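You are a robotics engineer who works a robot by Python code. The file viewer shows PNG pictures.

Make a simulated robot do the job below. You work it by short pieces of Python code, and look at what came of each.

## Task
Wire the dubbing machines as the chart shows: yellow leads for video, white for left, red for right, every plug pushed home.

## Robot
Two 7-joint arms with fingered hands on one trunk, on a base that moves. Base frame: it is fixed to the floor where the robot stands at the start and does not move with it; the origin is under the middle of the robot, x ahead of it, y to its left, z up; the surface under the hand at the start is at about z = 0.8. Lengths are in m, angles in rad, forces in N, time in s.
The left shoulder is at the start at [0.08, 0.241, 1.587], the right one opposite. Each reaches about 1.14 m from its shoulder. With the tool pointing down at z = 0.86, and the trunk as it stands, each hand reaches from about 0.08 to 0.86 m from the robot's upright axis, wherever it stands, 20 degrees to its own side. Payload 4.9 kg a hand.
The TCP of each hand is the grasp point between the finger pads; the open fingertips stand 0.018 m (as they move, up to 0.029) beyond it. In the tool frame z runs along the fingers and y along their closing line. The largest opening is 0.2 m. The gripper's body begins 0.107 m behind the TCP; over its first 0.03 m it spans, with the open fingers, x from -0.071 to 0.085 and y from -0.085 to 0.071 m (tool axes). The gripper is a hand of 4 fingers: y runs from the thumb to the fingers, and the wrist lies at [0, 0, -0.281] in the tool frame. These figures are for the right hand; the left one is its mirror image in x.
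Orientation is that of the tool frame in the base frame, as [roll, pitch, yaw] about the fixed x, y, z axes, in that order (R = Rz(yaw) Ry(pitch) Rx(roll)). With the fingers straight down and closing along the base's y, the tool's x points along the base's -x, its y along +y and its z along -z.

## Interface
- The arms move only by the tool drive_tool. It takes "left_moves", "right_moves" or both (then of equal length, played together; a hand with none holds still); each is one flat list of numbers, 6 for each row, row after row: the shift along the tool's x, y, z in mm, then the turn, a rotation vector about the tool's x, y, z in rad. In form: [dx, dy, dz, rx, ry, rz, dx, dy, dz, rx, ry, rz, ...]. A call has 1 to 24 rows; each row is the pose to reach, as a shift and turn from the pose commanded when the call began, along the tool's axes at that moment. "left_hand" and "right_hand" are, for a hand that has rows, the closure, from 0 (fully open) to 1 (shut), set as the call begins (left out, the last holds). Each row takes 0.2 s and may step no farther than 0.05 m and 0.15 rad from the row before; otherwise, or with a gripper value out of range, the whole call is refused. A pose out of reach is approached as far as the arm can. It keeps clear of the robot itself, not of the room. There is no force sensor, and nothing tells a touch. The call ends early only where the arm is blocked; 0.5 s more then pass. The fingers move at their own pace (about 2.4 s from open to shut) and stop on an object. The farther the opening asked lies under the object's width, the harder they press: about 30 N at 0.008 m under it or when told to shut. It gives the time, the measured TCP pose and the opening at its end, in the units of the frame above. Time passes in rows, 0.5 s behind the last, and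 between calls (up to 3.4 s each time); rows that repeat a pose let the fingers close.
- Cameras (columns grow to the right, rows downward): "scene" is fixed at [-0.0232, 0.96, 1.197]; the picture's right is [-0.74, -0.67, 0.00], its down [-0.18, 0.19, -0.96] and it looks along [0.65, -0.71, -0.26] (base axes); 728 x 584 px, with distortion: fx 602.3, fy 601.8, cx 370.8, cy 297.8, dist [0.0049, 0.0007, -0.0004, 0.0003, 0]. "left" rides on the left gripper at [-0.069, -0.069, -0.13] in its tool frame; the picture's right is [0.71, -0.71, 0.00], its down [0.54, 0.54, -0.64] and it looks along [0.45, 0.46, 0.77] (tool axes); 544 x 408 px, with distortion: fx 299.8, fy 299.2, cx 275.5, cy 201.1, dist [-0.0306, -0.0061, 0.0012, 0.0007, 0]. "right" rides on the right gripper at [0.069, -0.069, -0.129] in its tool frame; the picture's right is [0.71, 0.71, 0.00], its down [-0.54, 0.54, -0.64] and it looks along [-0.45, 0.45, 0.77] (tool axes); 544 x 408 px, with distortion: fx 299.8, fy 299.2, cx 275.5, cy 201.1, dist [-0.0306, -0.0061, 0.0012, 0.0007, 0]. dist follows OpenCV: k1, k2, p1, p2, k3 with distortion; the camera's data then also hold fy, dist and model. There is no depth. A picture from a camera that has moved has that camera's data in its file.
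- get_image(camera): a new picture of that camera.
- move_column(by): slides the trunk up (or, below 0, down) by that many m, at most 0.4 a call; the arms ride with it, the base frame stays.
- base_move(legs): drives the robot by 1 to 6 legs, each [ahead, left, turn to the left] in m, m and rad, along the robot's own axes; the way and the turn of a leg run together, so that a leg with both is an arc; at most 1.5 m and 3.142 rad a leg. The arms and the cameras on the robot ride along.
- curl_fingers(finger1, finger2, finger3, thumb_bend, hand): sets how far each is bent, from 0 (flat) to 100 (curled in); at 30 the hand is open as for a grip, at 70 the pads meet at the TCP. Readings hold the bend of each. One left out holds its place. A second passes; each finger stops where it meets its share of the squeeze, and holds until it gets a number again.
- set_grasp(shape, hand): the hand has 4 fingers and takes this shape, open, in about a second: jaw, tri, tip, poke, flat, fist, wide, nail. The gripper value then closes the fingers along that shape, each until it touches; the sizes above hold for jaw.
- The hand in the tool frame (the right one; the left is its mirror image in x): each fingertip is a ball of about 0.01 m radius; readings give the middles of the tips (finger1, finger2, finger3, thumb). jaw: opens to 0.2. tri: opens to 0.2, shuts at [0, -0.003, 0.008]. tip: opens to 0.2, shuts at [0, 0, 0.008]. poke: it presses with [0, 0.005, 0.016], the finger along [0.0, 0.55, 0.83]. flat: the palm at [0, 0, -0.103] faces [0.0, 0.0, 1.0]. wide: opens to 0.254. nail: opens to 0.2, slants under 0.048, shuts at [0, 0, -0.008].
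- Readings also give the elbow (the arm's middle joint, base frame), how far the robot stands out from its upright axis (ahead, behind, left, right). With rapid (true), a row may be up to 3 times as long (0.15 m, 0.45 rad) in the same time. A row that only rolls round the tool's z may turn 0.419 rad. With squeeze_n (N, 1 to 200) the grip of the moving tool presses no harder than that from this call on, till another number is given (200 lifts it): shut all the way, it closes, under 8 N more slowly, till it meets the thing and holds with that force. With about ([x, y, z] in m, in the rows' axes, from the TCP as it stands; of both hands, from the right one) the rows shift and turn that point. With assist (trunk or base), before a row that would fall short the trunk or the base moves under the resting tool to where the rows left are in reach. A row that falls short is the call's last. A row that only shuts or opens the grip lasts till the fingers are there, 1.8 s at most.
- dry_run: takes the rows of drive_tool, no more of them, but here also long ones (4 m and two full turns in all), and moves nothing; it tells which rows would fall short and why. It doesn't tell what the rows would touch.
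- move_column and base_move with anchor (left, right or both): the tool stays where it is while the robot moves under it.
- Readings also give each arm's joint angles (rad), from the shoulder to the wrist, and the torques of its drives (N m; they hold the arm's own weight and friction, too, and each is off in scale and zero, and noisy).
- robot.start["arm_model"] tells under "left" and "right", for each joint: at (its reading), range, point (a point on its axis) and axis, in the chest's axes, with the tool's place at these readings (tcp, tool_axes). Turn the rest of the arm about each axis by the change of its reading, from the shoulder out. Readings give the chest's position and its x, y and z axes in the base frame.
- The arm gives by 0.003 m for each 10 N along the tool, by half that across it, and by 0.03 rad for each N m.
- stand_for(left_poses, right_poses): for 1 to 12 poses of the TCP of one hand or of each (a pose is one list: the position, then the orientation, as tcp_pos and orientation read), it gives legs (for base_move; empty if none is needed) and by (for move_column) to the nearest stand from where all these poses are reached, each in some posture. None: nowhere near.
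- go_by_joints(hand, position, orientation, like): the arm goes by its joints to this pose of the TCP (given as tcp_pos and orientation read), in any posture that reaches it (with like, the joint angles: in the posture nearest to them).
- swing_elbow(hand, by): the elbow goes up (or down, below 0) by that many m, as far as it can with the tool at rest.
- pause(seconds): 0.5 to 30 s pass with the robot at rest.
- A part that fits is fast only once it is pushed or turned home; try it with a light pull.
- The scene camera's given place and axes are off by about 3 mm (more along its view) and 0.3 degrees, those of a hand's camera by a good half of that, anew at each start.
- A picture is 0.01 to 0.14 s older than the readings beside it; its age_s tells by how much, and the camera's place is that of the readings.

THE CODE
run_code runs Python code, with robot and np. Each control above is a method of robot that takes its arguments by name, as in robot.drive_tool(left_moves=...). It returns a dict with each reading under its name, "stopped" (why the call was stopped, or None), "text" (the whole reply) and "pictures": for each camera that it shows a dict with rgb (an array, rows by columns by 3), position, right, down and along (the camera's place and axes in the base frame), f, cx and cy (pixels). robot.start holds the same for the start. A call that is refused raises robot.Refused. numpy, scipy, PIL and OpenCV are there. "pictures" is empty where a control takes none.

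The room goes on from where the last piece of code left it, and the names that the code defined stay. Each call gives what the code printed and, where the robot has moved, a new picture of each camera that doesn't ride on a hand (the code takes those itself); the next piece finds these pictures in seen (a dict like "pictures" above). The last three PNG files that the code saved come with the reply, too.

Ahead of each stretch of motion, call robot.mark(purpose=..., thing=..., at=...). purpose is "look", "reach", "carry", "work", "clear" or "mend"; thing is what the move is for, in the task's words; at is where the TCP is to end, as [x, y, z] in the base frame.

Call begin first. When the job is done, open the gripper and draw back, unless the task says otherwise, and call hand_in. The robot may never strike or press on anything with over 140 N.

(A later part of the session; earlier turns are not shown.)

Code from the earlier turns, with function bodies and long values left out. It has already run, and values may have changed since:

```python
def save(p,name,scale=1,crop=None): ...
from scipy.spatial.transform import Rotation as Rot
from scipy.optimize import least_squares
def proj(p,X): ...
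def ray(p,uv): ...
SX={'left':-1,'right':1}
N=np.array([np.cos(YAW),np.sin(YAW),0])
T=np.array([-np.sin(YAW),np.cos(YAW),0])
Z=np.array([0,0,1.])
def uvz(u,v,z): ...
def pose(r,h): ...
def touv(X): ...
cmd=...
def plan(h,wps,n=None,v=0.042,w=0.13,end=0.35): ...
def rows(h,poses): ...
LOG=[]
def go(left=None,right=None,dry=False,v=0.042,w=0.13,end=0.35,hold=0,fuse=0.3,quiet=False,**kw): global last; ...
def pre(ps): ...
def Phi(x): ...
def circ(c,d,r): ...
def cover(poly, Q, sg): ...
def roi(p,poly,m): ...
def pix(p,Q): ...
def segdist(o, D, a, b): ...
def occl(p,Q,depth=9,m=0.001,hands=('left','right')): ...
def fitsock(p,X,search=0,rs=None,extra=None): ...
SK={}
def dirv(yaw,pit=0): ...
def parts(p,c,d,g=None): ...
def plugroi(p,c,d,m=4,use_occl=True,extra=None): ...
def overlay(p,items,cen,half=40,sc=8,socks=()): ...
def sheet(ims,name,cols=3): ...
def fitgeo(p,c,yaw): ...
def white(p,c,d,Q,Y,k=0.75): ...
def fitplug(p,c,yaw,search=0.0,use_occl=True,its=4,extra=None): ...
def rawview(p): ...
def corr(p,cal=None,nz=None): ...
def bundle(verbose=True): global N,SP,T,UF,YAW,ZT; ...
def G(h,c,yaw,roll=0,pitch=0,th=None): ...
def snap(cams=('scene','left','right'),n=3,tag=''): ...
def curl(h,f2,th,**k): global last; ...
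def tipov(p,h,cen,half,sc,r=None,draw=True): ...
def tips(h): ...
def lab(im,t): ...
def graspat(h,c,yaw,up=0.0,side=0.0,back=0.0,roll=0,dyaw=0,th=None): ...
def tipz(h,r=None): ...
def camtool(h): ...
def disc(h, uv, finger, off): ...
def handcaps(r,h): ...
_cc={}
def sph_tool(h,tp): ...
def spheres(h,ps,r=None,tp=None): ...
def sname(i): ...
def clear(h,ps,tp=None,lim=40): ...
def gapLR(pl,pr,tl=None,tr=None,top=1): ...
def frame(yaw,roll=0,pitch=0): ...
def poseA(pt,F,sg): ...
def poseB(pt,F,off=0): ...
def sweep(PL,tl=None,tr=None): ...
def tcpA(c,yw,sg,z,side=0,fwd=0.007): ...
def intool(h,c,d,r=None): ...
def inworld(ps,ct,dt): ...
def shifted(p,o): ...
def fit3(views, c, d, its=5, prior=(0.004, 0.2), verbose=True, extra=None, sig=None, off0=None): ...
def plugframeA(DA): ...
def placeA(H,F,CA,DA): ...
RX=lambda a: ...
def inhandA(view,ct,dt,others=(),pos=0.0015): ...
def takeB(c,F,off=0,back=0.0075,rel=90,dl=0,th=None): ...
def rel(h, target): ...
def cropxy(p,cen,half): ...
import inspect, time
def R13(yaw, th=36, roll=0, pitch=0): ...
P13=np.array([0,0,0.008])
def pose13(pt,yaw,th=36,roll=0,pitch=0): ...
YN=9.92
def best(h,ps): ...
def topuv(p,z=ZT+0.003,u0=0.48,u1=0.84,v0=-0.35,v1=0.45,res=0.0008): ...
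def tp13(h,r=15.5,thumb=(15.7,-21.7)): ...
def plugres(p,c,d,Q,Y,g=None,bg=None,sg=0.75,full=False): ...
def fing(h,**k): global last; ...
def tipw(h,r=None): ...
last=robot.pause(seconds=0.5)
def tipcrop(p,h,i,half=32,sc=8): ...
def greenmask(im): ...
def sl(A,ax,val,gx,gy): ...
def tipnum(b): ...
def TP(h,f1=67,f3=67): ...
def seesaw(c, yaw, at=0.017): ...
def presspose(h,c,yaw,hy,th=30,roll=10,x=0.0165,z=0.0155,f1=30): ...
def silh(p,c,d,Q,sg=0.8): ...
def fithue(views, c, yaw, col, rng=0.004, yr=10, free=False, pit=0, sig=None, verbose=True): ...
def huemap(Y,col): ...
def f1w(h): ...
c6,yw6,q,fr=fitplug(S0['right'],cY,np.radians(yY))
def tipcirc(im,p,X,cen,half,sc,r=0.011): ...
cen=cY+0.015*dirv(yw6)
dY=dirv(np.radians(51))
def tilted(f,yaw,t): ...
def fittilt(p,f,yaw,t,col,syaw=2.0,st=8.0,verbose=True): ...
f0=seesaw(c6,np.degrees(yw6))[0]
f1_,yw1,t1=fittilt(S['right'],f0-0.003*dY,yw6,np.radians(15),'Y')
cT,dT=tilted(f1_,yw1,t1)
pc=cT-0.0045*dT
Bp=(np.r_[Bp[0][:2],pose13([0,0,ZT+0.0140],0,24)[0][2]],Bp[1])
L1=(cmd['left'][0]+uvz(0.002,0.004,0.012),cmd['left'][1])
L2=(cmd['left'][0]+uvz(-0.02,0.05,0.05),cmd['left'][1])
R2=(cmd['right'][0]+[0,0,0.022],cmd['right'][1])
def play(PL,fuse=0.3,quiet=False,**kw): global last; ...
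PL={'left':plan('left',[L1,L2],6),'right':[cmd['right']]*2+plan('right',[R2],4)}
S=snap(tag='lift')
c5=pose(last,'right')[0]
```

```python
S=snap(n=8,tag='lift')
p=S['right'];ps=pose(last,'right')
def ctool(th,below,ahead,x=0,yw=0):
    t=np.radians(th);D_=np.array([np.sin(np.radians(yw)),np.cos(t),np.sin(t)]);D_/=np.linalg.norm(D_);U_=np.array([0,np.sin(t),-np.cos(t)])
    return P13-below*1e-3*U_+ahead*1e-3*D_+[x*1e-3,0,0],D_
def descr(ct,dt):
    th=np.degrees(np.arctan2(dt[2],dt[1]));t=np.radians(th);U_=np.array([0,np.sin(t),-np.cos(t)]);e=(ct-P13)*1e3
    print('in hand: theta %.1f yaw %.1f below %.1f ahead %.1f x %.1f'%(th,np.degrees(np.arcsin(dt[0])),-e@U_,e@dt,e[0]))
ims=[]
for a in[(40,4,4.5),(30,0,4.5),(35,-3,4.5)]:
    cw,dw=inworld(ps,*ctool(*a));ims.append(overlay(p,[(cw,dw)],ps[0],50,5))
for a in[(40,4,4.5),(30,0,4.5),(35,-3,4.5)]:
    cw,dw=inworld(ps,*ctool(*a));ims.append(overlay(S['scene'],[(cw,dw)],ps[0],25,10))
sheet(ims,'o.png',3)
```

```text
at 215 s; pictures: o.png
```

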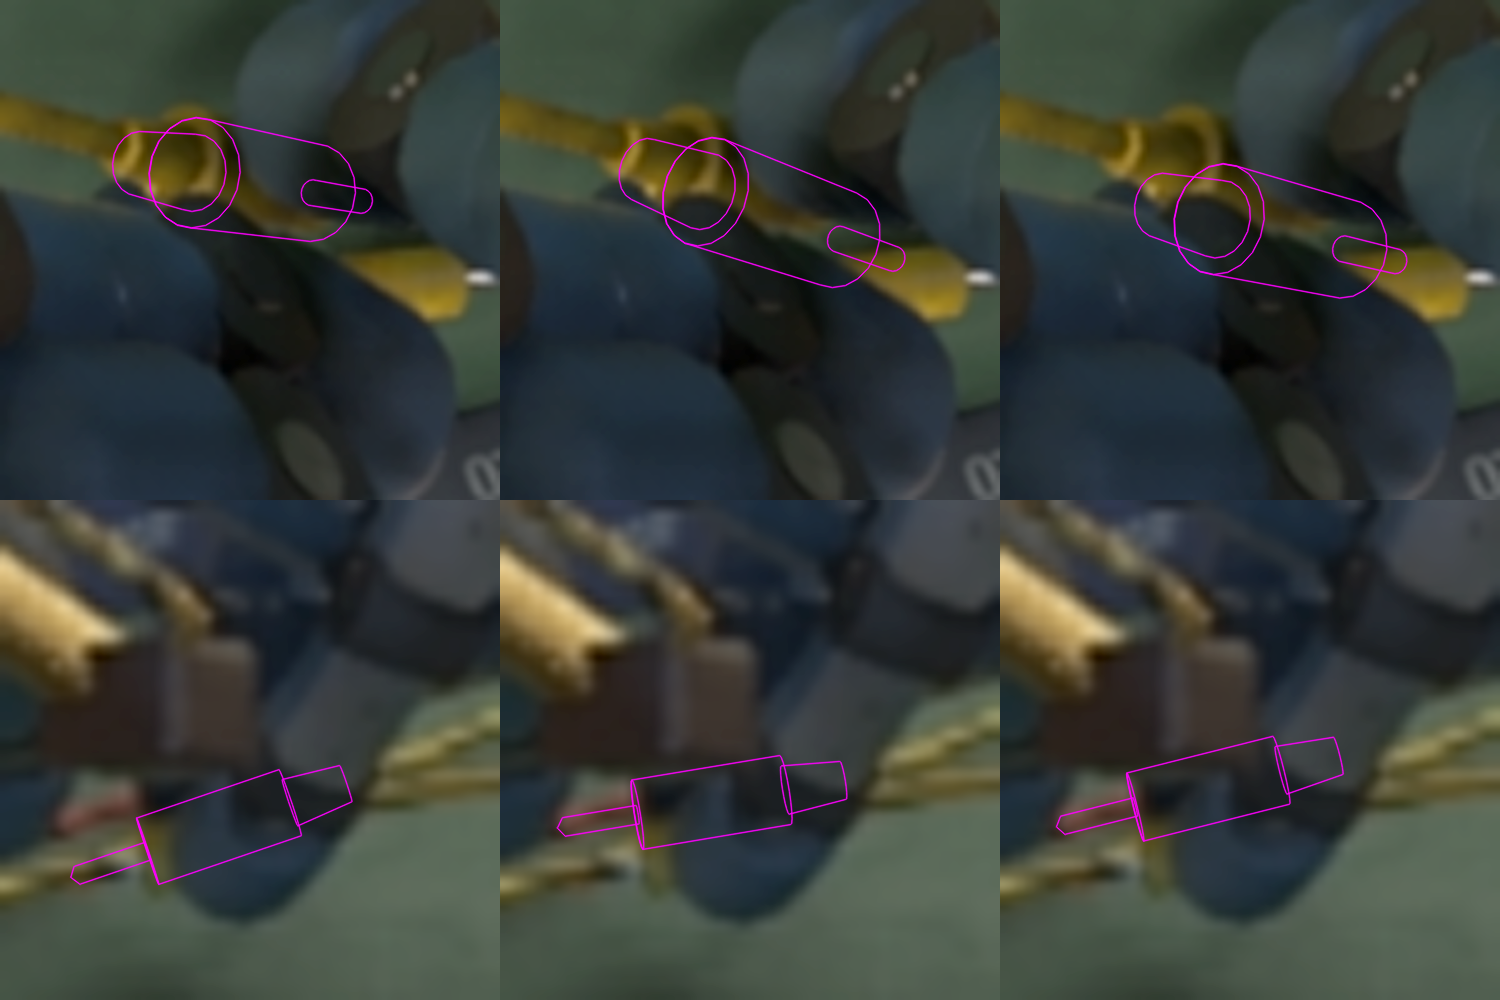

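```python
_handcaps0=handcaps
def handcaps(r,h):
    # the real last link lies about 4 mm to the back of the line through the read tip
    o=_handcaps0(r,h)
    for i in range(4):
        a,b,rad=o[3*i+2];e=o[3*i][0]*[1,1,0];e/=np.linalg.norm(e);al=(b-a)/np.linalg.norm(b-a)
        do=np.cross(al,np.cross(Z,e));do=-do if (np.cross(al,do)@np.cross(Z,e))*(np.cross(Z,e)@np.cross(Z,e))>0 and False else do
        n=al[2]*e-(al@e)*Z
        o[3*i+2]=(a+0.001*n,b+0.004*n,0.0115 if i<3 else 0.0125)
    return o
for k in[('caps','left'),('caps','right')]: last.pop(k,None)
_cc.clear()
def fithand(h,views,a0,col,sg=(6,3,3,0.7,2.5),verbose=True,sig=None,pin=True):
    # a0 = theta, below, ahead, x, yaw in the holding hand; views[0] is that hand's own camera
    ps=pose(views[0]['read'],h);a=np.array(a0,float);nv=len(views);sig=sig or [1e-4]+[0.0012]*(nv-1)
    c,d=inworld(ps,*ctool(*a));sp=np.array([s_*p['f']/((c-p['position'])@p['along']) for s_,p in zip(sig,views)]);off=np.zeros((nv,2));sc=np.array([2,1,1,1,2.])
    for it in range(5):
        c,d=inworld(ps,*ctool(*a));D=[]
        for i,p in enumerate(views):
            q=shifted(p,off[i]);Qa=plugroi(q,c,d,7 if it==0 else 4,False)
            if len(Qa)<30: continue
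            m=occl(p,Qa,np.linalg.norm(c-p['position'])-0.02,0.0005);Y=pix(p,Qa)
            if it<2:
                Hm=huemap(Y,col);k=(~m)|(Hm>0.75)
                if (Hm[k]>0.5).sum()>25: D.append((i,Qa[k],Hm[k]))
            elif (~m).sum()>30: D.append((i,Qa[~m],Y[~m]@white(q,c,d,Qa[~m],Y[~m],0.5)))
        def f(e):
            e=e-10;aa=a+e[:5]*sc;oo=off+e[5:].reshape(-1,2)*np.minimum(sp,1)[:,None];c,d=inworld(ps,*ctool(*aa));o=[(aa-a0)/sg,(oo/sp[:,None]).ravel()]
            for i,Q,Y in D:
                w=min(1,12/np.sqrt(len(Q)));q=shifted(views[i],oo[i])
                if it<2: o.append((silh(q,c,d,Q)-Y)*w*2)
                else: r_=plugres(q,c,d,Q,Y).ravel()/6;o.append(np.sign(r_)*np.sqrt(2*(np.sqrt(1+r_*r_)-1))*w*0.7)
            return np.concatenate(o)
        s=least_squares(f,np.ones(5+2*nv)*10,diff_step=0.004,max_nfev=15);e=s.x-10;a=a+e[:5]*sc;off=off+e[5:].reshape(-1,2)*np.minimum(sp,1)[:,None]
        if verbose and it in(1,4): print('in hand theta %.1f below %.1f ahead %.1f x %.1f yaw %.1f'%tuple(a),[(views[i]['cam'],len(Q),np.round(off[i],1).tolist()) for i,Q,Y in D],'sd',np.round(np.sqrt(np.diag(np.linalg.inv(s.jac.T@s.jac)))[:5]*sc,1))
    return a,[shifted(p,o) for p,o in zip(views,off)]
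aH,vs=fithand('right',[S['right']],[39,6,4,0,0],'Y')
cw,dw=inworld(ps,*ctool(*aH))
m=occl(S['right'],np.argwhere(np.ones((408,544)))[:,::-1].astype(float),0.13,0.0005).reshape(408,544)
im=S['right']['rgb'].copy();im[m]=im[m]//2+[60,0,0]
sheet([overlay(vs[0],[(cw,dw)],ps[0],50,5),overlay(dict(vs[0],rgb=im),[(cw,dw)],ps[0],50,5),overlay(S['scene'],[(cw,dw)],ps[0],25,10)],'o.png',3)
```

```text
in hand theta 39.4 below 5.7 ahead 3.8 x -0.2 yaw -0.2 [('right', 607, [-0.0, 0.0])] sd [1.6 0.7 1.5 0.6 1.9]
in hand theta 37.0 below 5.7 ahead 2.8 x -0.9 yaw -1.3 [('right', 619, [-0.0, 0.0])] sd [1.2 0.8 1.4 0.6 1.7]
at 215 s; pictures: o.png
```

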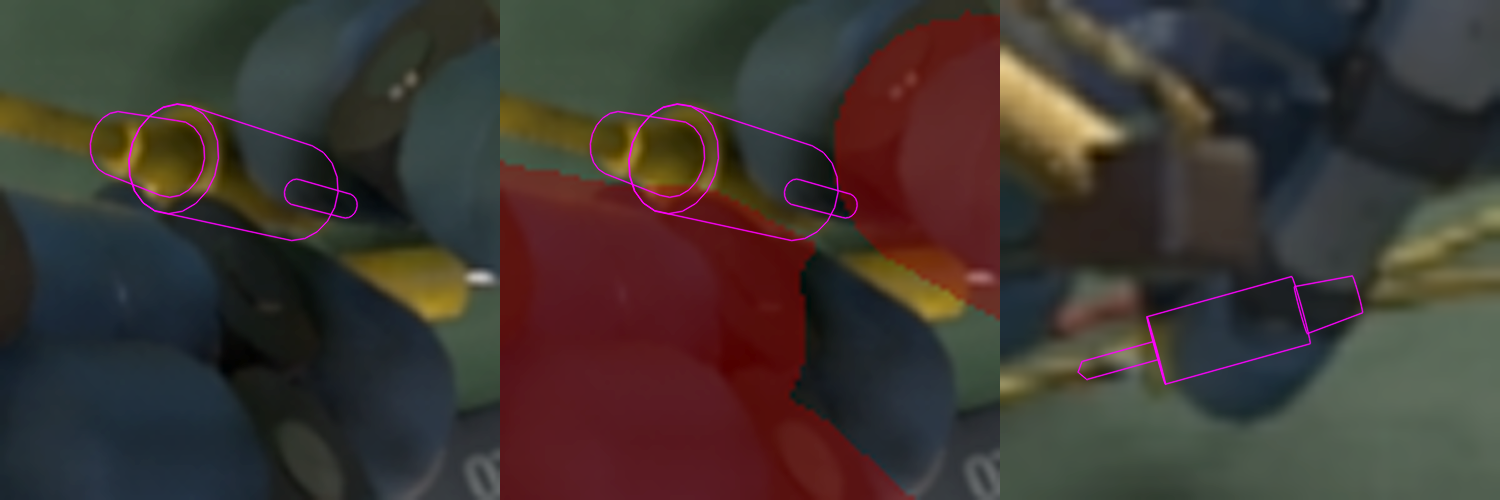

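```python
def occl2(p,Q,c,d,m=0.0007,hands=('left','right')):
    D=ray(p,Q).reshape(-1,3);o=np.asarray(p['position']);M=np.zeros(len(Q),bool)
    tp=segdist(o,D,c-0.024*d,c+0.027*d)[1]
    for h in hands:
        pp,Rm=p.get('hp',{}).get(h) or pose(p['read'],h);key=('caps',h)
        if key not in p['read']: p['read'][key]=handcaps(p['read'],h)
        for a,b,rad in p['read'][key][:-1]:
            dd,dep=segdist(o,D,pp+Rm@a,pp+Rm@b);M|=(dd<rad+m)&(dep>0)&(dep<tp+0.001)
        dd,dep=segdist(o,D,pp+Rm@[0,0,-0.14],pp+Rm@[0,0,-0.2]);M|=(dd<(0.05 if p['cam']==h else 0.07))&(dep>0)&(dep<tp)
        if p['cam']!=h:
            dd,dep=segdist(o,D,pp+Rm@[SX[h]*0.072,-0.072,-0.135],pp+Rm@[SX[h]*0.04,-0.04,-0.16]);M|=(dd<0.017)&(dep>0)&(dep<tp)
    return M
src=inspect.getsource(fithand).replace("occl(p,Qa,np.linalg.norm(c-p['position'])-0.02,0.0005)","occl2(p,Qa,c,d)");exec(src);FITHAND_SRC=src
aH,vs=fithand('right',[S['right']],[39,6,4,0,0],'Y')
cw,dw=inworld(ps,*ctool(*aH))
m=occl2(S['right'],np.argwhere(np.ones((408,544)))[:,::-1].astype(float),cw,dw).reshape(408,544)
im=S['right']['rgb'].copy();im[m]=im[m]//2+np.array([60,0,0],np.uint8)
sheet([overlay(vs[0],[(cw,dw)],ps[0],50,5),overlay(dict(vs[0],rgb=im),[(cw,dw)],ps[0],50,5),overlay(S['scene'],[(cw,dw)],ps[0],25,10)],'o.png',3)
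def plugpose(a,tip,yaw=YN,roll=0,pitch=0):
    # hand pose that puts the pin's tip at 'tip', the pin along yaw
    ct,dt=ctool(*a);u=np.cross(dt,[1.,0,0]);u/=np.linalg.norm(u);M=np.stack([dt,np.cross(u,dt),u],1)
    Rm=frame(yaw,roll,pitch)@M.T;return (np.array(tip)-Rm@(ct+0.027*dt),Rm)
def camview(h,ps,other,tps):
    # the view that hand h would have at pose ps
    p0=CAMREF[h];p_,R_=pose(p0['read'],h);A=ps[1]@R_.T;oh='left' if h=='right' else 'right'
    rd={k+'_fingertips':tps[k] for k in tps}
    for k in tps:
        kk=(k,str(tps[k]))
        if kk not in _hc: _hc[kk]=handcaps(rd,k)
        rd[('caps',k)]=_hc[kk]
    return dict(p0,position=ps[0]+A@(p0['position']-p_),right=A@p0['right'],down=A@p0['down'],along=A@p0['along'],hp={h:ps,oh:other},read=rd)
_hc={};CAMREF={k:S[k] for k in('left','right')}
pre=plugpose(aH,SK['inY']-0.008*N);print(np.round(touv(pre[1][:,2]),2),clear('right',plugpose(aH,SK['inY']+0.014*N)),best('right',pre))
def watchsearch(w,pre,a,sock,ref,tps,n=2500,top=5,seed=0):
    rng=np.random.default_rng(seed);h='left' if w=='right' else 'right';s=1 if w=='left' else -1;c,d=inworld(pre,*ctool(*a));out=[]
    pts=np.array([c+0.015*d,c+0.021*d,c+0.027*d,sock,sock+0.008*Z,sock-0.008*Z]);U=touv(sock)
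    for k in range(n):
        x=[rng.uniform(0.62,0.79),U[1]+s*rng.uniform(0.09,0.26),U[2]+rng.uniform(0.0,0.11),YN-s*rng.uniform(60,115),rng.uniform(25,55)]
        ps=pose13(uvz(*x[:3]),x[3],x[4]);p=camview(w,ps,pre,tps);q=proj(p,pts)
        if not np.isfinite(q).all() or (q<15).any() or (q>[529,393]).any(): continue
        if occl2(p,q,c,d,0.003).any(): continue
        cl=clear(w,ps,tps[w],15)
        if cl: continue
        g=gapLR(*((ps,pre) if w=='left' else (pre,ps)),tps['left'],tps['right'])[0][0]
        if g<30: continue
        r=c+0.02*d-p['position'];dist=np.linalg.norm(r);side=np.linalg.norm(np.cross(r/dist,d))
        cost=dist/side+0.25*np.linalg.norm(ps[0]-ref[0])+0.04*Rot.from_matrix(ps[1]@ref[1].T).magnitude()
        out.append((cost,np.round(x,3),round(dist,3),round(side,2),g,np.round(q[1]),ps))
    out.sort(key=lambda o:o[0])
    for o in out[:top]: print(round(o[0],3),*o[1:6])
    return out
W_=watchsearch('left',pre,aH,SK['inY'],cmd['left'],{'left':TP('left',31,66),'right':last['right_fingertips']})
```

```text
in hand theta 39.1 below 5.6 ahead 3.9 x -0.2 yaw -0.2 [('right', 590, [-0.0, 0.0])] sd [1.6 0.7 1.5 0.6 2. ]
in hand theta 37.0 below 5.6 ahead 2.6 x -1.0 yaw -1.9 [('right', 589, [-0.0, 0.0])] sd [1.3 0.8 1.4 0.6 1.6]
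[ 0.6   0.02 -0.8 ] {'player': (23.1, 'f1.11'), 'split': (1.0, 'f3.14'), 'table': (26.7, 'f3.14')} err 0.1 q [-0.51  0.27 -0.28  1.44 -0.38 -1.24  0.82] elbow [ 0.36 -0.19  1.06]
0.412 [  0.784   0.176   0.933 -92.149  34.166] 0.324 0.98 60.6 [276. 143.]
0.417 [  0.777   0.176   0.943 -96.08   44.246] 0.327 0.99 68.1 [310. 125.]
at 215 s; pictures: o.png
```

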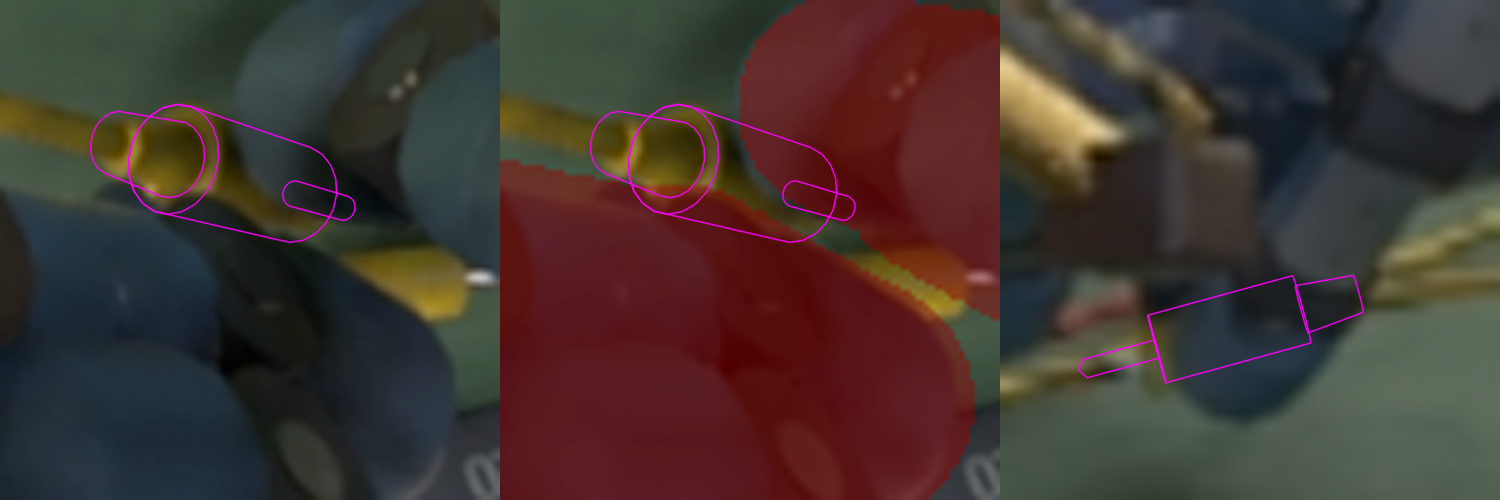

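```python
src=inspect.getsource(watchsearch).replace("c+0.015*d,c+0.021*d","c+0.019*d,c+0.023*d").replace("if g<30","if g<22").replace("rng.uniform(0.62,0.79),U[1]+s*rng.uniform(0.09,0.26),U[2]+rng.uniform(0.0,0.11)","rng.uniform(0.68,0.81),U[1]+s*rng.uniform(0.07,0.2),U[2]+rng.uniform(-0.01,0.11)").replace("rng.uniform(60,115)","rng.uniform(70,130)");exec(src)
aH=np.array([38,5.6,3.2,-0.4,-0.7]);pre=plugpose(aH,SK['inY']-0.006*N)
W_=watchsearch('left',pre,aH,SK['inY'],cmd['left'],{'left':TP('left',31,66),'right':last['right_fingertips']},n=4000,top=8)
```

```text
0.375 [  0.779   0.135   0.921 -94.565  50.349] 0.277 0.98 23.6 [328. 121.]
0.382 [  0.81    0.155   0.919 -83.302  27.041] 0.294 0.98 30.6 [236. 135.]
0.389 [  0.779   0.13    0.94  -90.68   40.772] 0.289 0.97 22.0 [317. 113.]
0.39 [  0.808   0.156   0.928 -84.993  27.048] 0.301 0.98 33.6 [243. 133.]
0.391 [  0.81    0.156   0.941 -89.964  49.746] 0.3 0.99 40.8 [296.  85.]
0.391 [  0.789   0.163   0.92  -75.636  31.654] 0.303 0.95 22.8 [244. 133.]
0.391 [  0.804   0.193   0.921 -61.55   35.981] 0.313 0.94 27.3 [200.  97.]
0.392 [  0.775   0.138   0.938 -90.781  44.36 ] 0.293 0.97 24.0 [321. 115.]
at 215 s; pictures: none, as the robot has not moved
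```

```python
Wp=pose13(uvz(0.80,0.192,0.926),-70,34)
tps={'left':TP('left',31,66),'right':last['right_fingertips']}
c_,d_=inworld(pre,*ctool(*aH));pv=camview('left',Wp,pre,tps);q=proj(pv,np.array([c_+k*d_ for k in(0.014,0.017,0.02,0.027,0.033)]));print(np.round(q),occl2(pv,q,c_,d_,0.002))
Lm=pose13(uvz(0.755,0.27,0.925),-45,37)
Rm_=(plugpose(aH,SK['inY']-0.04*N+0.012*T+0.004*Z,YN+10,0,-3))
PL={'left':plan('left',[Lm,Wp],10),'right':plan('right',[Rm_,pre],9)+[pre]}
print(sweep(PL),plan('right',[Rm_,pre],'ask'),plan('left',[Lm,Wp],'ask'))
wst,env=sweep(PL)
assert wst[0]>10 and min([v[0] for v in env.values()]+[99])>6
robot.mark(purpose='carry',thing='yellow plug to splitter IN video',at=list(map(float,pre[0])))
play(PL);tipw('right')
S=snap(n=5,tag='pre')
c_,d_=inworld(pose(last,'right'),*ctool(*aH))
sheet([overlay(S[k],[(c_,d_)],c_+0.015*d_,hf,sc,[SK['inY']]) for k,hf,sc in(('right',60,5),('left',37,8))],'o.png',2);save(S['left'],'l.png',2);save(S['right'],'r.png',2)
```

```text
[[210. 109.]
 [213. 111.]
 [215. 113.]
 [219. 118.]
 [224. 122.]] [ True False False False False]
((40.8, 'f1.14', 'palm', 9), {('right', 'table'): (23.9, 'f3.14', 0), ('left', 'player'): (23.1, 'f3.14', 9), ('right', 'split'): (21.9, 'f3.14', 8)}) 7 8
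left t 217.8 pinch uvz [0.7997 0.1927 0.9268] err mm [-0.3  0.7  0.8] rot mrad [2. 2. 5.] q [ 0.98  0.58 -1.01  1.48  1.07 -1.63 -1.26]
right t 217.8 pinch uvz [0.7815 0.0522 0.8409] err mm [-1.7 -0.   0.6] rot mrad [-2. -3. -5.] q [ 0.04  0.42 -1.1   1.46 -0.22 -1.33  1.11]
  tips tool [[11.8, 1.3, 10.3], [-12.2, 2.1, 10.5]] heights 41.2 41.6 apart 24.0
at 218 s; pictures: scene, o.png, l.png, r.png
```

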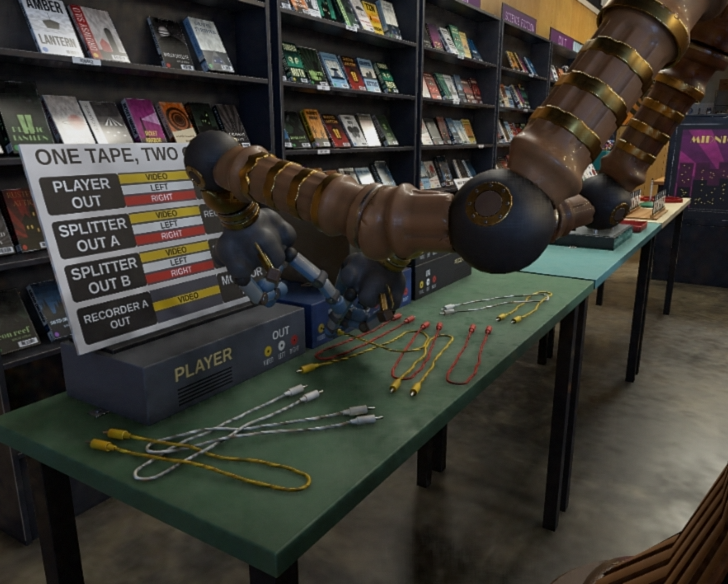

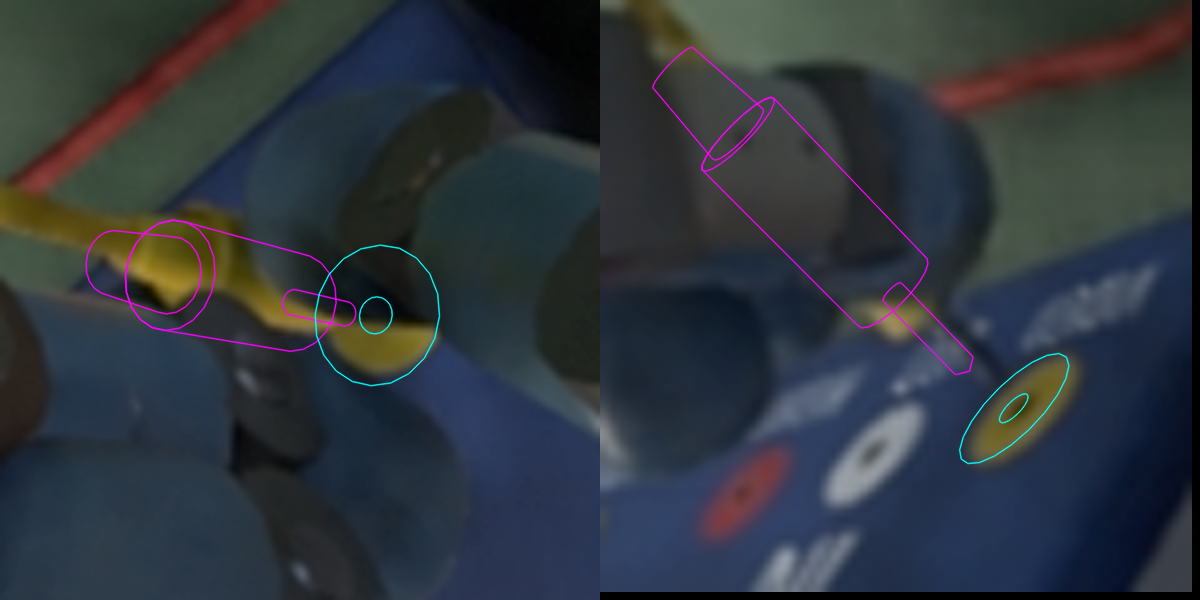

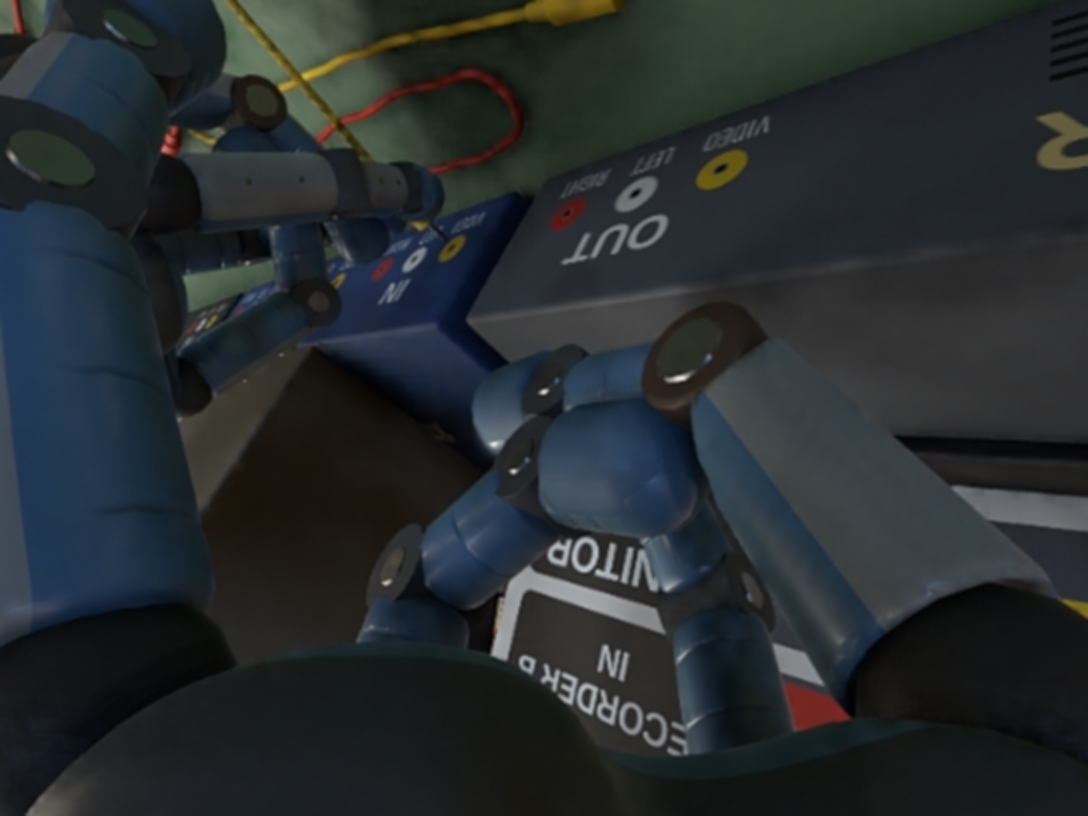

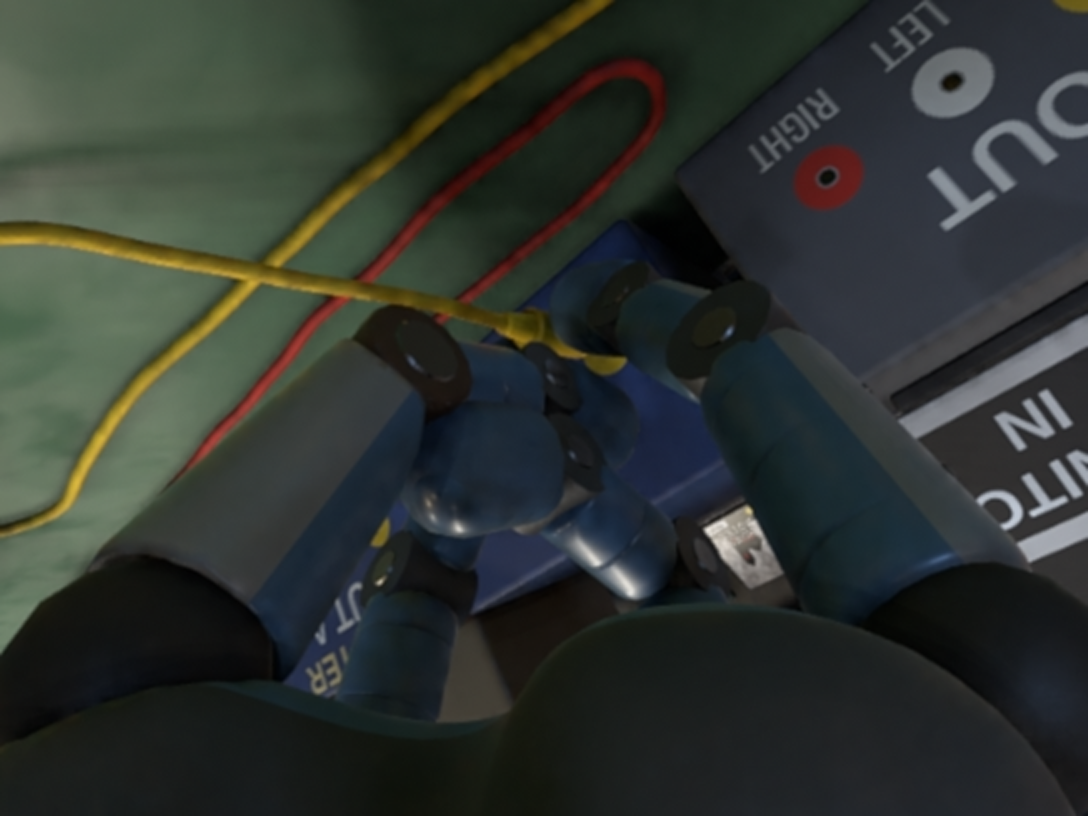

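```python
FULL=set()
def lock(p,keys=None,verbose=True,extra=None):
    ob=[]
    for k in keys or SK:
        X=np.array(SK[k]);dep=(X-p['position'])@p['along']
        if k in FULL or dep<0.04 or dep>0.55: continue
        q=proj(p,X)
        if not np.isfinite(q).all() or not(6<q[0]<p['rgb'].shape[1]-6 and 6<q[1]<p['rgb'].shape[0]-6): continue
        r=fitsock(p,X,extra=extra)
        if r and r[1]>0.8 and r[2]>0.7 and np.linalg.norm(r[0]-q)<0.005*p['f']/dep: ob.append((k,r[0],r[1]))
    def f(e,w=None):
        q=corr(p,nz=np.r_[e[:3]*0.0007,e[3:]*0.002]);return np.r_[np.concatenate([(proj(q,np.array(SK[k]))-u)/0.3 for k,u,_ in ob]),e]
    if not ob: print('no sockets');return p
    s=least_squares(f,np.zeros(6),loss='soft_l1',f_scale=2,diff_step=None);nz=np.r_[s.x[:3]*0.0007,s.x[3:]*0.002];q=corr(p,nz=nz)
    h=p['cam'];pp,Rm=pose(p['read'],h);q['hp']={h:(pp+nz[:3],Rot.from_rotvec(nz[3:]).as_matrix()@Rm)}
    if verbose: print(h,'lock mm',np.round(touv(nz[:3])*1e3,1),'mrad',np.round(nz[3:]*1e3,1),[(k,np.round(r_*0.3,1).tolist()) for (k,_,_),r_ in zip(ob,s.fun[:-6].reshape(-1,2))])
    return q
Lr=lock(S['right']);Ll=lock(S['left']);Ll['hp'].update(Lr['hp'])
src=FITHAND_SRC.replace("ps=pose(views[0]['read'],h)","ps=views[0].get('hp',{}).get(h) or pose(views[0]['read'],h)");exec(src);FITHAND_SRC=src
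a1,vs=fithand('right',[Lr],aH,'Y')
c_,d_=inworld(Lr['hp']['right'],*ctool(*a1));print('pin tip - socket',touv(c_+0.027*d_-SK['inY'])*1e3,touv(d_))
sheet([overlay(v_,[(c_,d_)],c_+0.012*d_,hf,sc,[SK['inY']]) for v_,hf,sc in((Lr,42,8),(Ll,24,14))]+[overlay(v_,[],c_+0.012*d_,hf,sc) for v_,hf,sc in((Lr,42,8),(Ll,24,14))],'o.png',2)
```

```text
right lock mm [-0.3 -0.9  0.4] mrad [ 0.2 -0.1  0.2] [('pW', [0.1, -0.2]), ('pR', [-0.2, 0.3])]
left lock mm [-1.1 -0.6  0. ] mrad [-1.9  0.4  0.9] [('pY', [-0.0, -0.1]), ('pW', [-0.0, -0.1]), ('pR', [-0.1, -0.1]), ('inY', [-0.0, 0.1]), ('inW', [0.1, 0.1]), ('inR', [-0.0, 0.1])]
in hand theta 38.6 below 8.7 ahead 7.7 x -0.2 yaw 0.0 [('right', 702, [0.0, -0.0])] sd [1.9 0.7 1.2 0.6 1.9]
in hand theta 35.2 below 9.8 ahead 9.3 x -0.7 yaw 2.4 [('right', 638, [-0.0, 0.0])] sd [1.9 0.6 1.  0.6 1.8]
pin tip - socket [-1.4675  0.5243 -1.2222] [0.9975 0.049  0.051 ]
at 218 s; pictures: o.png
```

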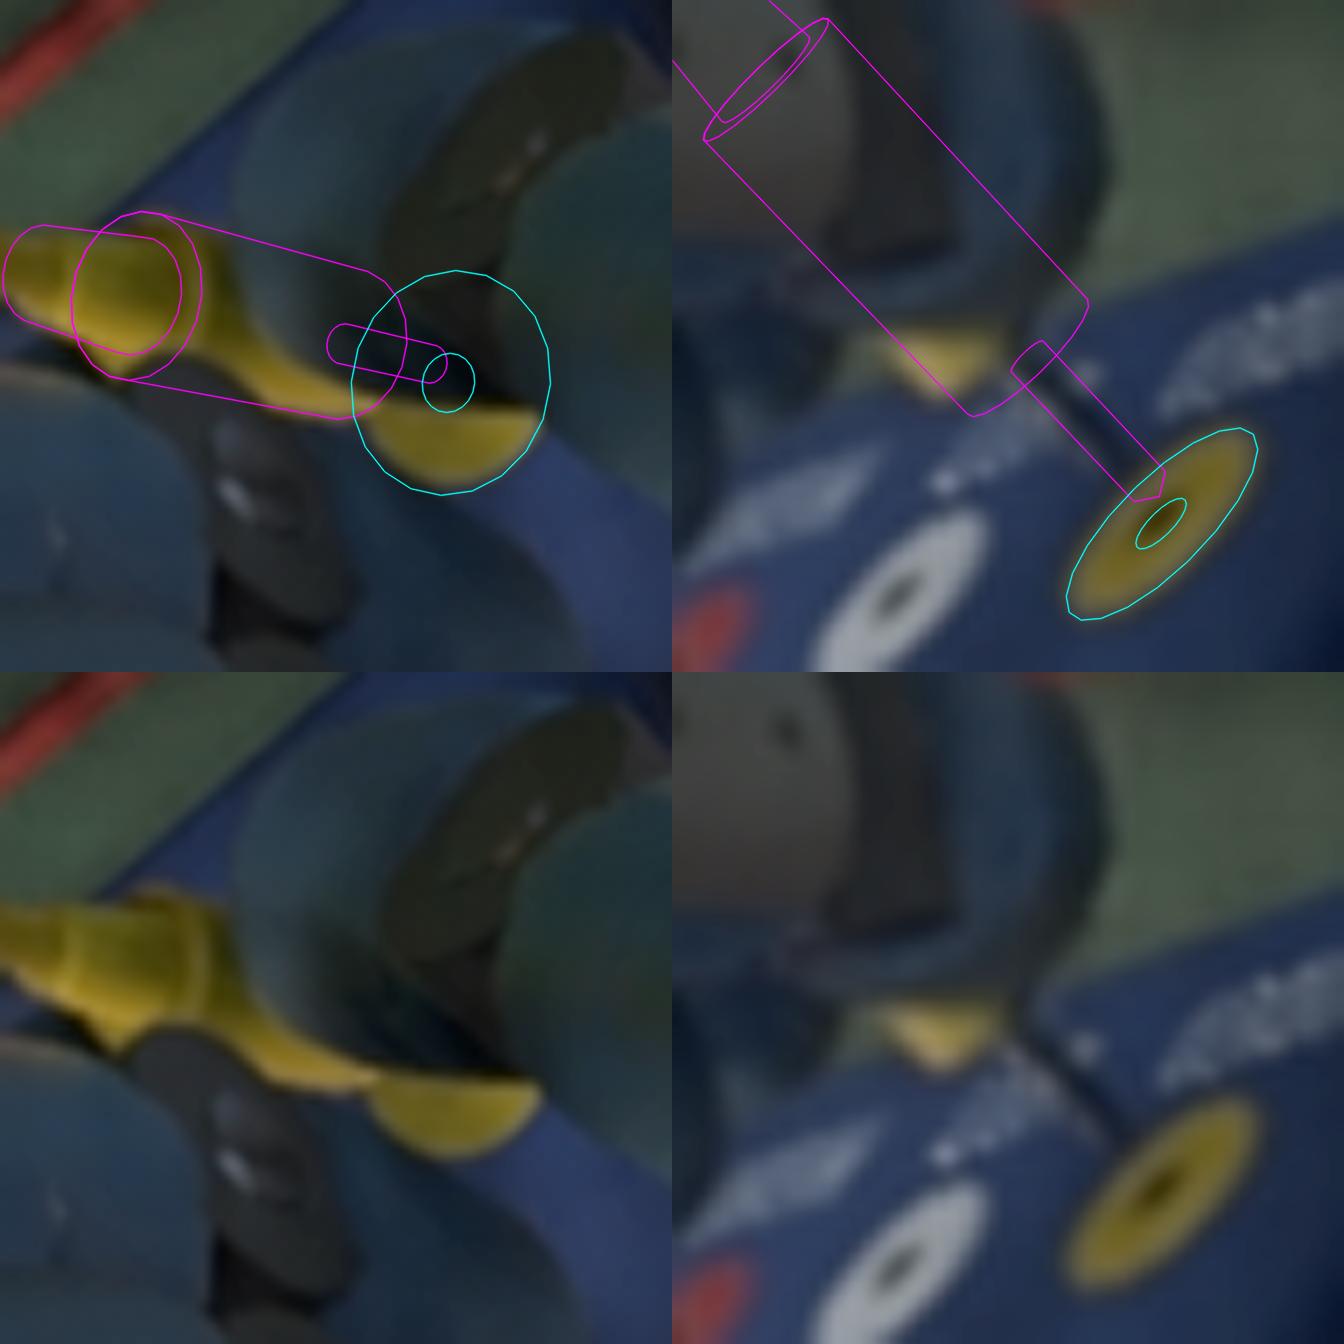

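```python
t1=(cmd['right'][0]+uvz(0.0008,0.0,0.0012),cmd['right'][1]);t2=(t1[0]+0.004*N,t1[1]);t3=(t1[0]+0.0082*N,t1[1])
robot.mark(purpose='work',thing='yellow plug into splitter IN video',at=list(map(float,t3[0])))
tq0=last['right_joint torques']
play({'right':[t1,t2,t3]},fuse=0);tipw('right');print(tq0,last['right_joint torques'])
S=snap(('left','right'),n=5,tag='in5')
Lr=lock(S['right']);Ll=lock(S['left'],['pY','pW','pR','inW','inR']);Ll['hp'].update(Lr['hp'])
a2=[37,8.3,6.8,0,0]
c_,d_=inworld(Lr['hp']['right'],*ctool(*a2));print('pin tip - socket',touv(c_+0.027*d_-SK['inY'])*1e3,touv(d_))
sheet([overlay(v_,[(c_,d_)],c_+0.008*d_,hf,sc,[SK['inY']]) for v_,hf,sc in((Lr,42,8),(Ll,24,14))]+[overlay(v_,[],c_+0.008*d_,hf,sc) for v_,hf,sc in((Lr,42,8),(Ll,24,14))],'o.png',2)
```

```text
right t 218.9 pinch uvz [0.791  0.0529 0.8424] err mm [-0.7  0.7  0.7] rot mrad [-1. -2. -4.] q [ 0.03  0.43 -1.09  1.44 -0.21 -1.32  1.11]
  tips tool [[11.8, 1.3, 10.3], [-12.0, 0.2, 10.2]] heights 42.7 42.2 apart 23.8
[-0.89, 23.96, 5.71, 11.81, -1.11, 0.64, 0.05] [-0.53, 25.94, 6.29, 11.76, -1.41, 0.9, -0.03]
right lock mm [ 0.1 -0.9  0.2] mrad [-0.  -0.1 -0.2] [('pW', [0.0, -0.0]), ('pR', [-0.0, 0.1])]
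left lock mm [-1.7 -0.2 -0.1] mrad [-1.3  0.7  0.2] [('pY', [0.1, -0.1]), ('pW', [-0.0, -0.1]), ('pR', [-0.2, -0.0]), ('inW', [0.0, 0.1])]
pin tip - socket [5.6371 0.3912 0.2688] [0.9998 0.0069 0.0199]
at 219 s; pictures: scene, o.png
```

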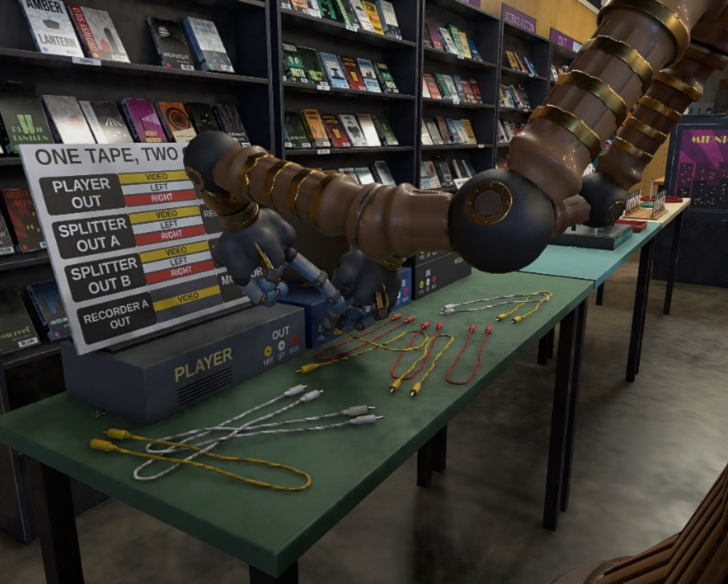

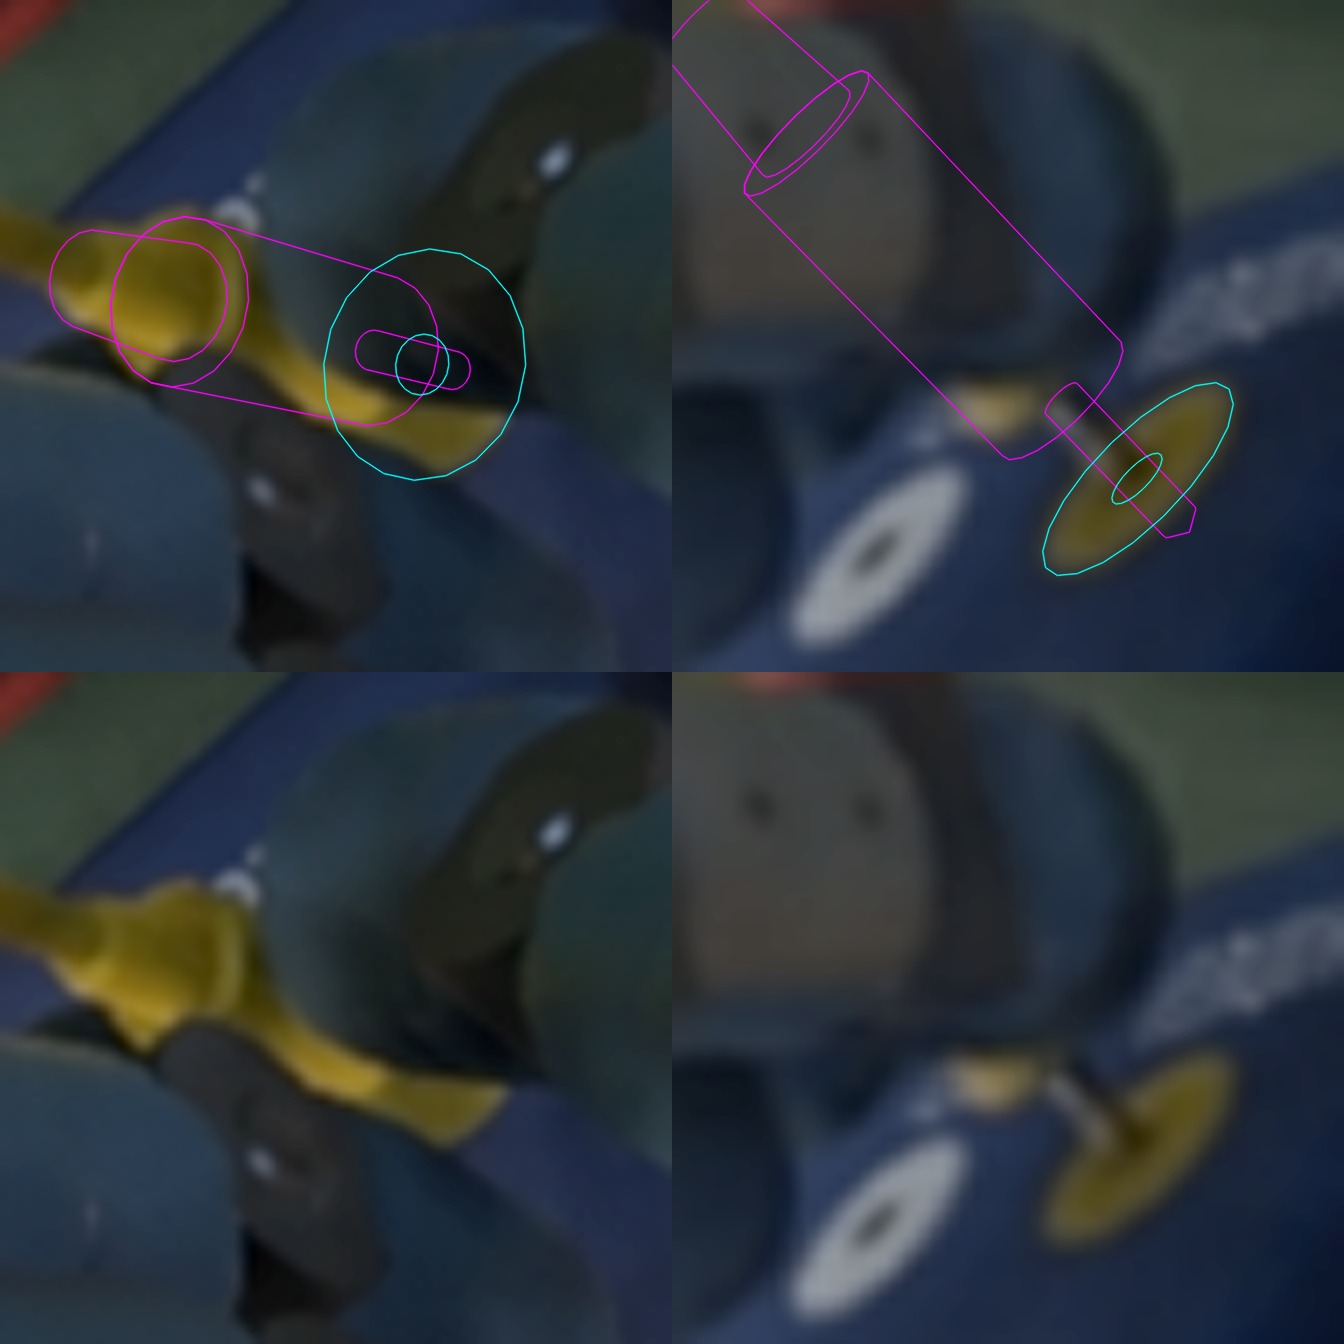

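```python
b=cmd['right'];tq0=last['right_joint torques']
seq=[(b[0]+k*N+[0,0,-dz],b[1]) for k,dz in((0.004,0.0003),(0.008,0.0008),(0.0115,0.0012))]
robot.mark(purpose='work',thing='yellow plug into splitter IN video',at=list(map(float,seq[-1][0])))
play({'right':seq},fuse=0);tipw('right');print(tq0,last['right_joint torques'])
S=snap(('left','right'),n=5,tag='in14')
Lr=lock(S['right']);Ll=lock(S['left'],['pY','pW','pR','inW','inR']);Ll['hp'].update(Lr['hp'])
home=lambda k,gap=0:(np.array(SK[k])-(0.013+gap)*N,N)
c_,d_=home('inY')
sheet([overlay(v_,[(c_,d_)],c_,hf,sc,[SK['inY']]) for v_,hf,sc in((Lr,42,8),(Ll,33,10))]+[overlay(v_,[],c_,hf,sc) for v_,hf,sc in((Lr,42,8),(Ll,33,10))],'o.png',2)
```

```text
right t 219.8 pinch uvz [0.7992 0.0543 0.8407] err mm [-4.   2.1  0.2] rot mrad [-0. -1. -1.] q [ 0.02  0.45 -1.08  1.42 -0.2  -1.31  1.11]
  tips tool [[12.7, -3.3, 10.3], [-13.4, -1.7, 10.0]] heights 38.2 39.5 apart 26.2
[-0.53, 25.94, 6.29, 11.76, -1.41, 0.9, -0.03] [2.11, 30.12, 8.54, 10.08, -2.36, 1.84, -0.07]
right lock mm [-0.5 -0.8 -0.5] mrad [-0.5  0.1  0.4] [('pW', [0.1, -0.1]), ('pR', [-0.2, 0.1])]
left lock mm [-1.5 -0.4  0.1] mrad [-1.   0.7 -0.3] [('pY', [0.1, -0.1]), ('pW', [-0.1, -0.0]), ('pR', [-0.2, 0.1])]
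at 220 s; pictures: scene, o.png
```

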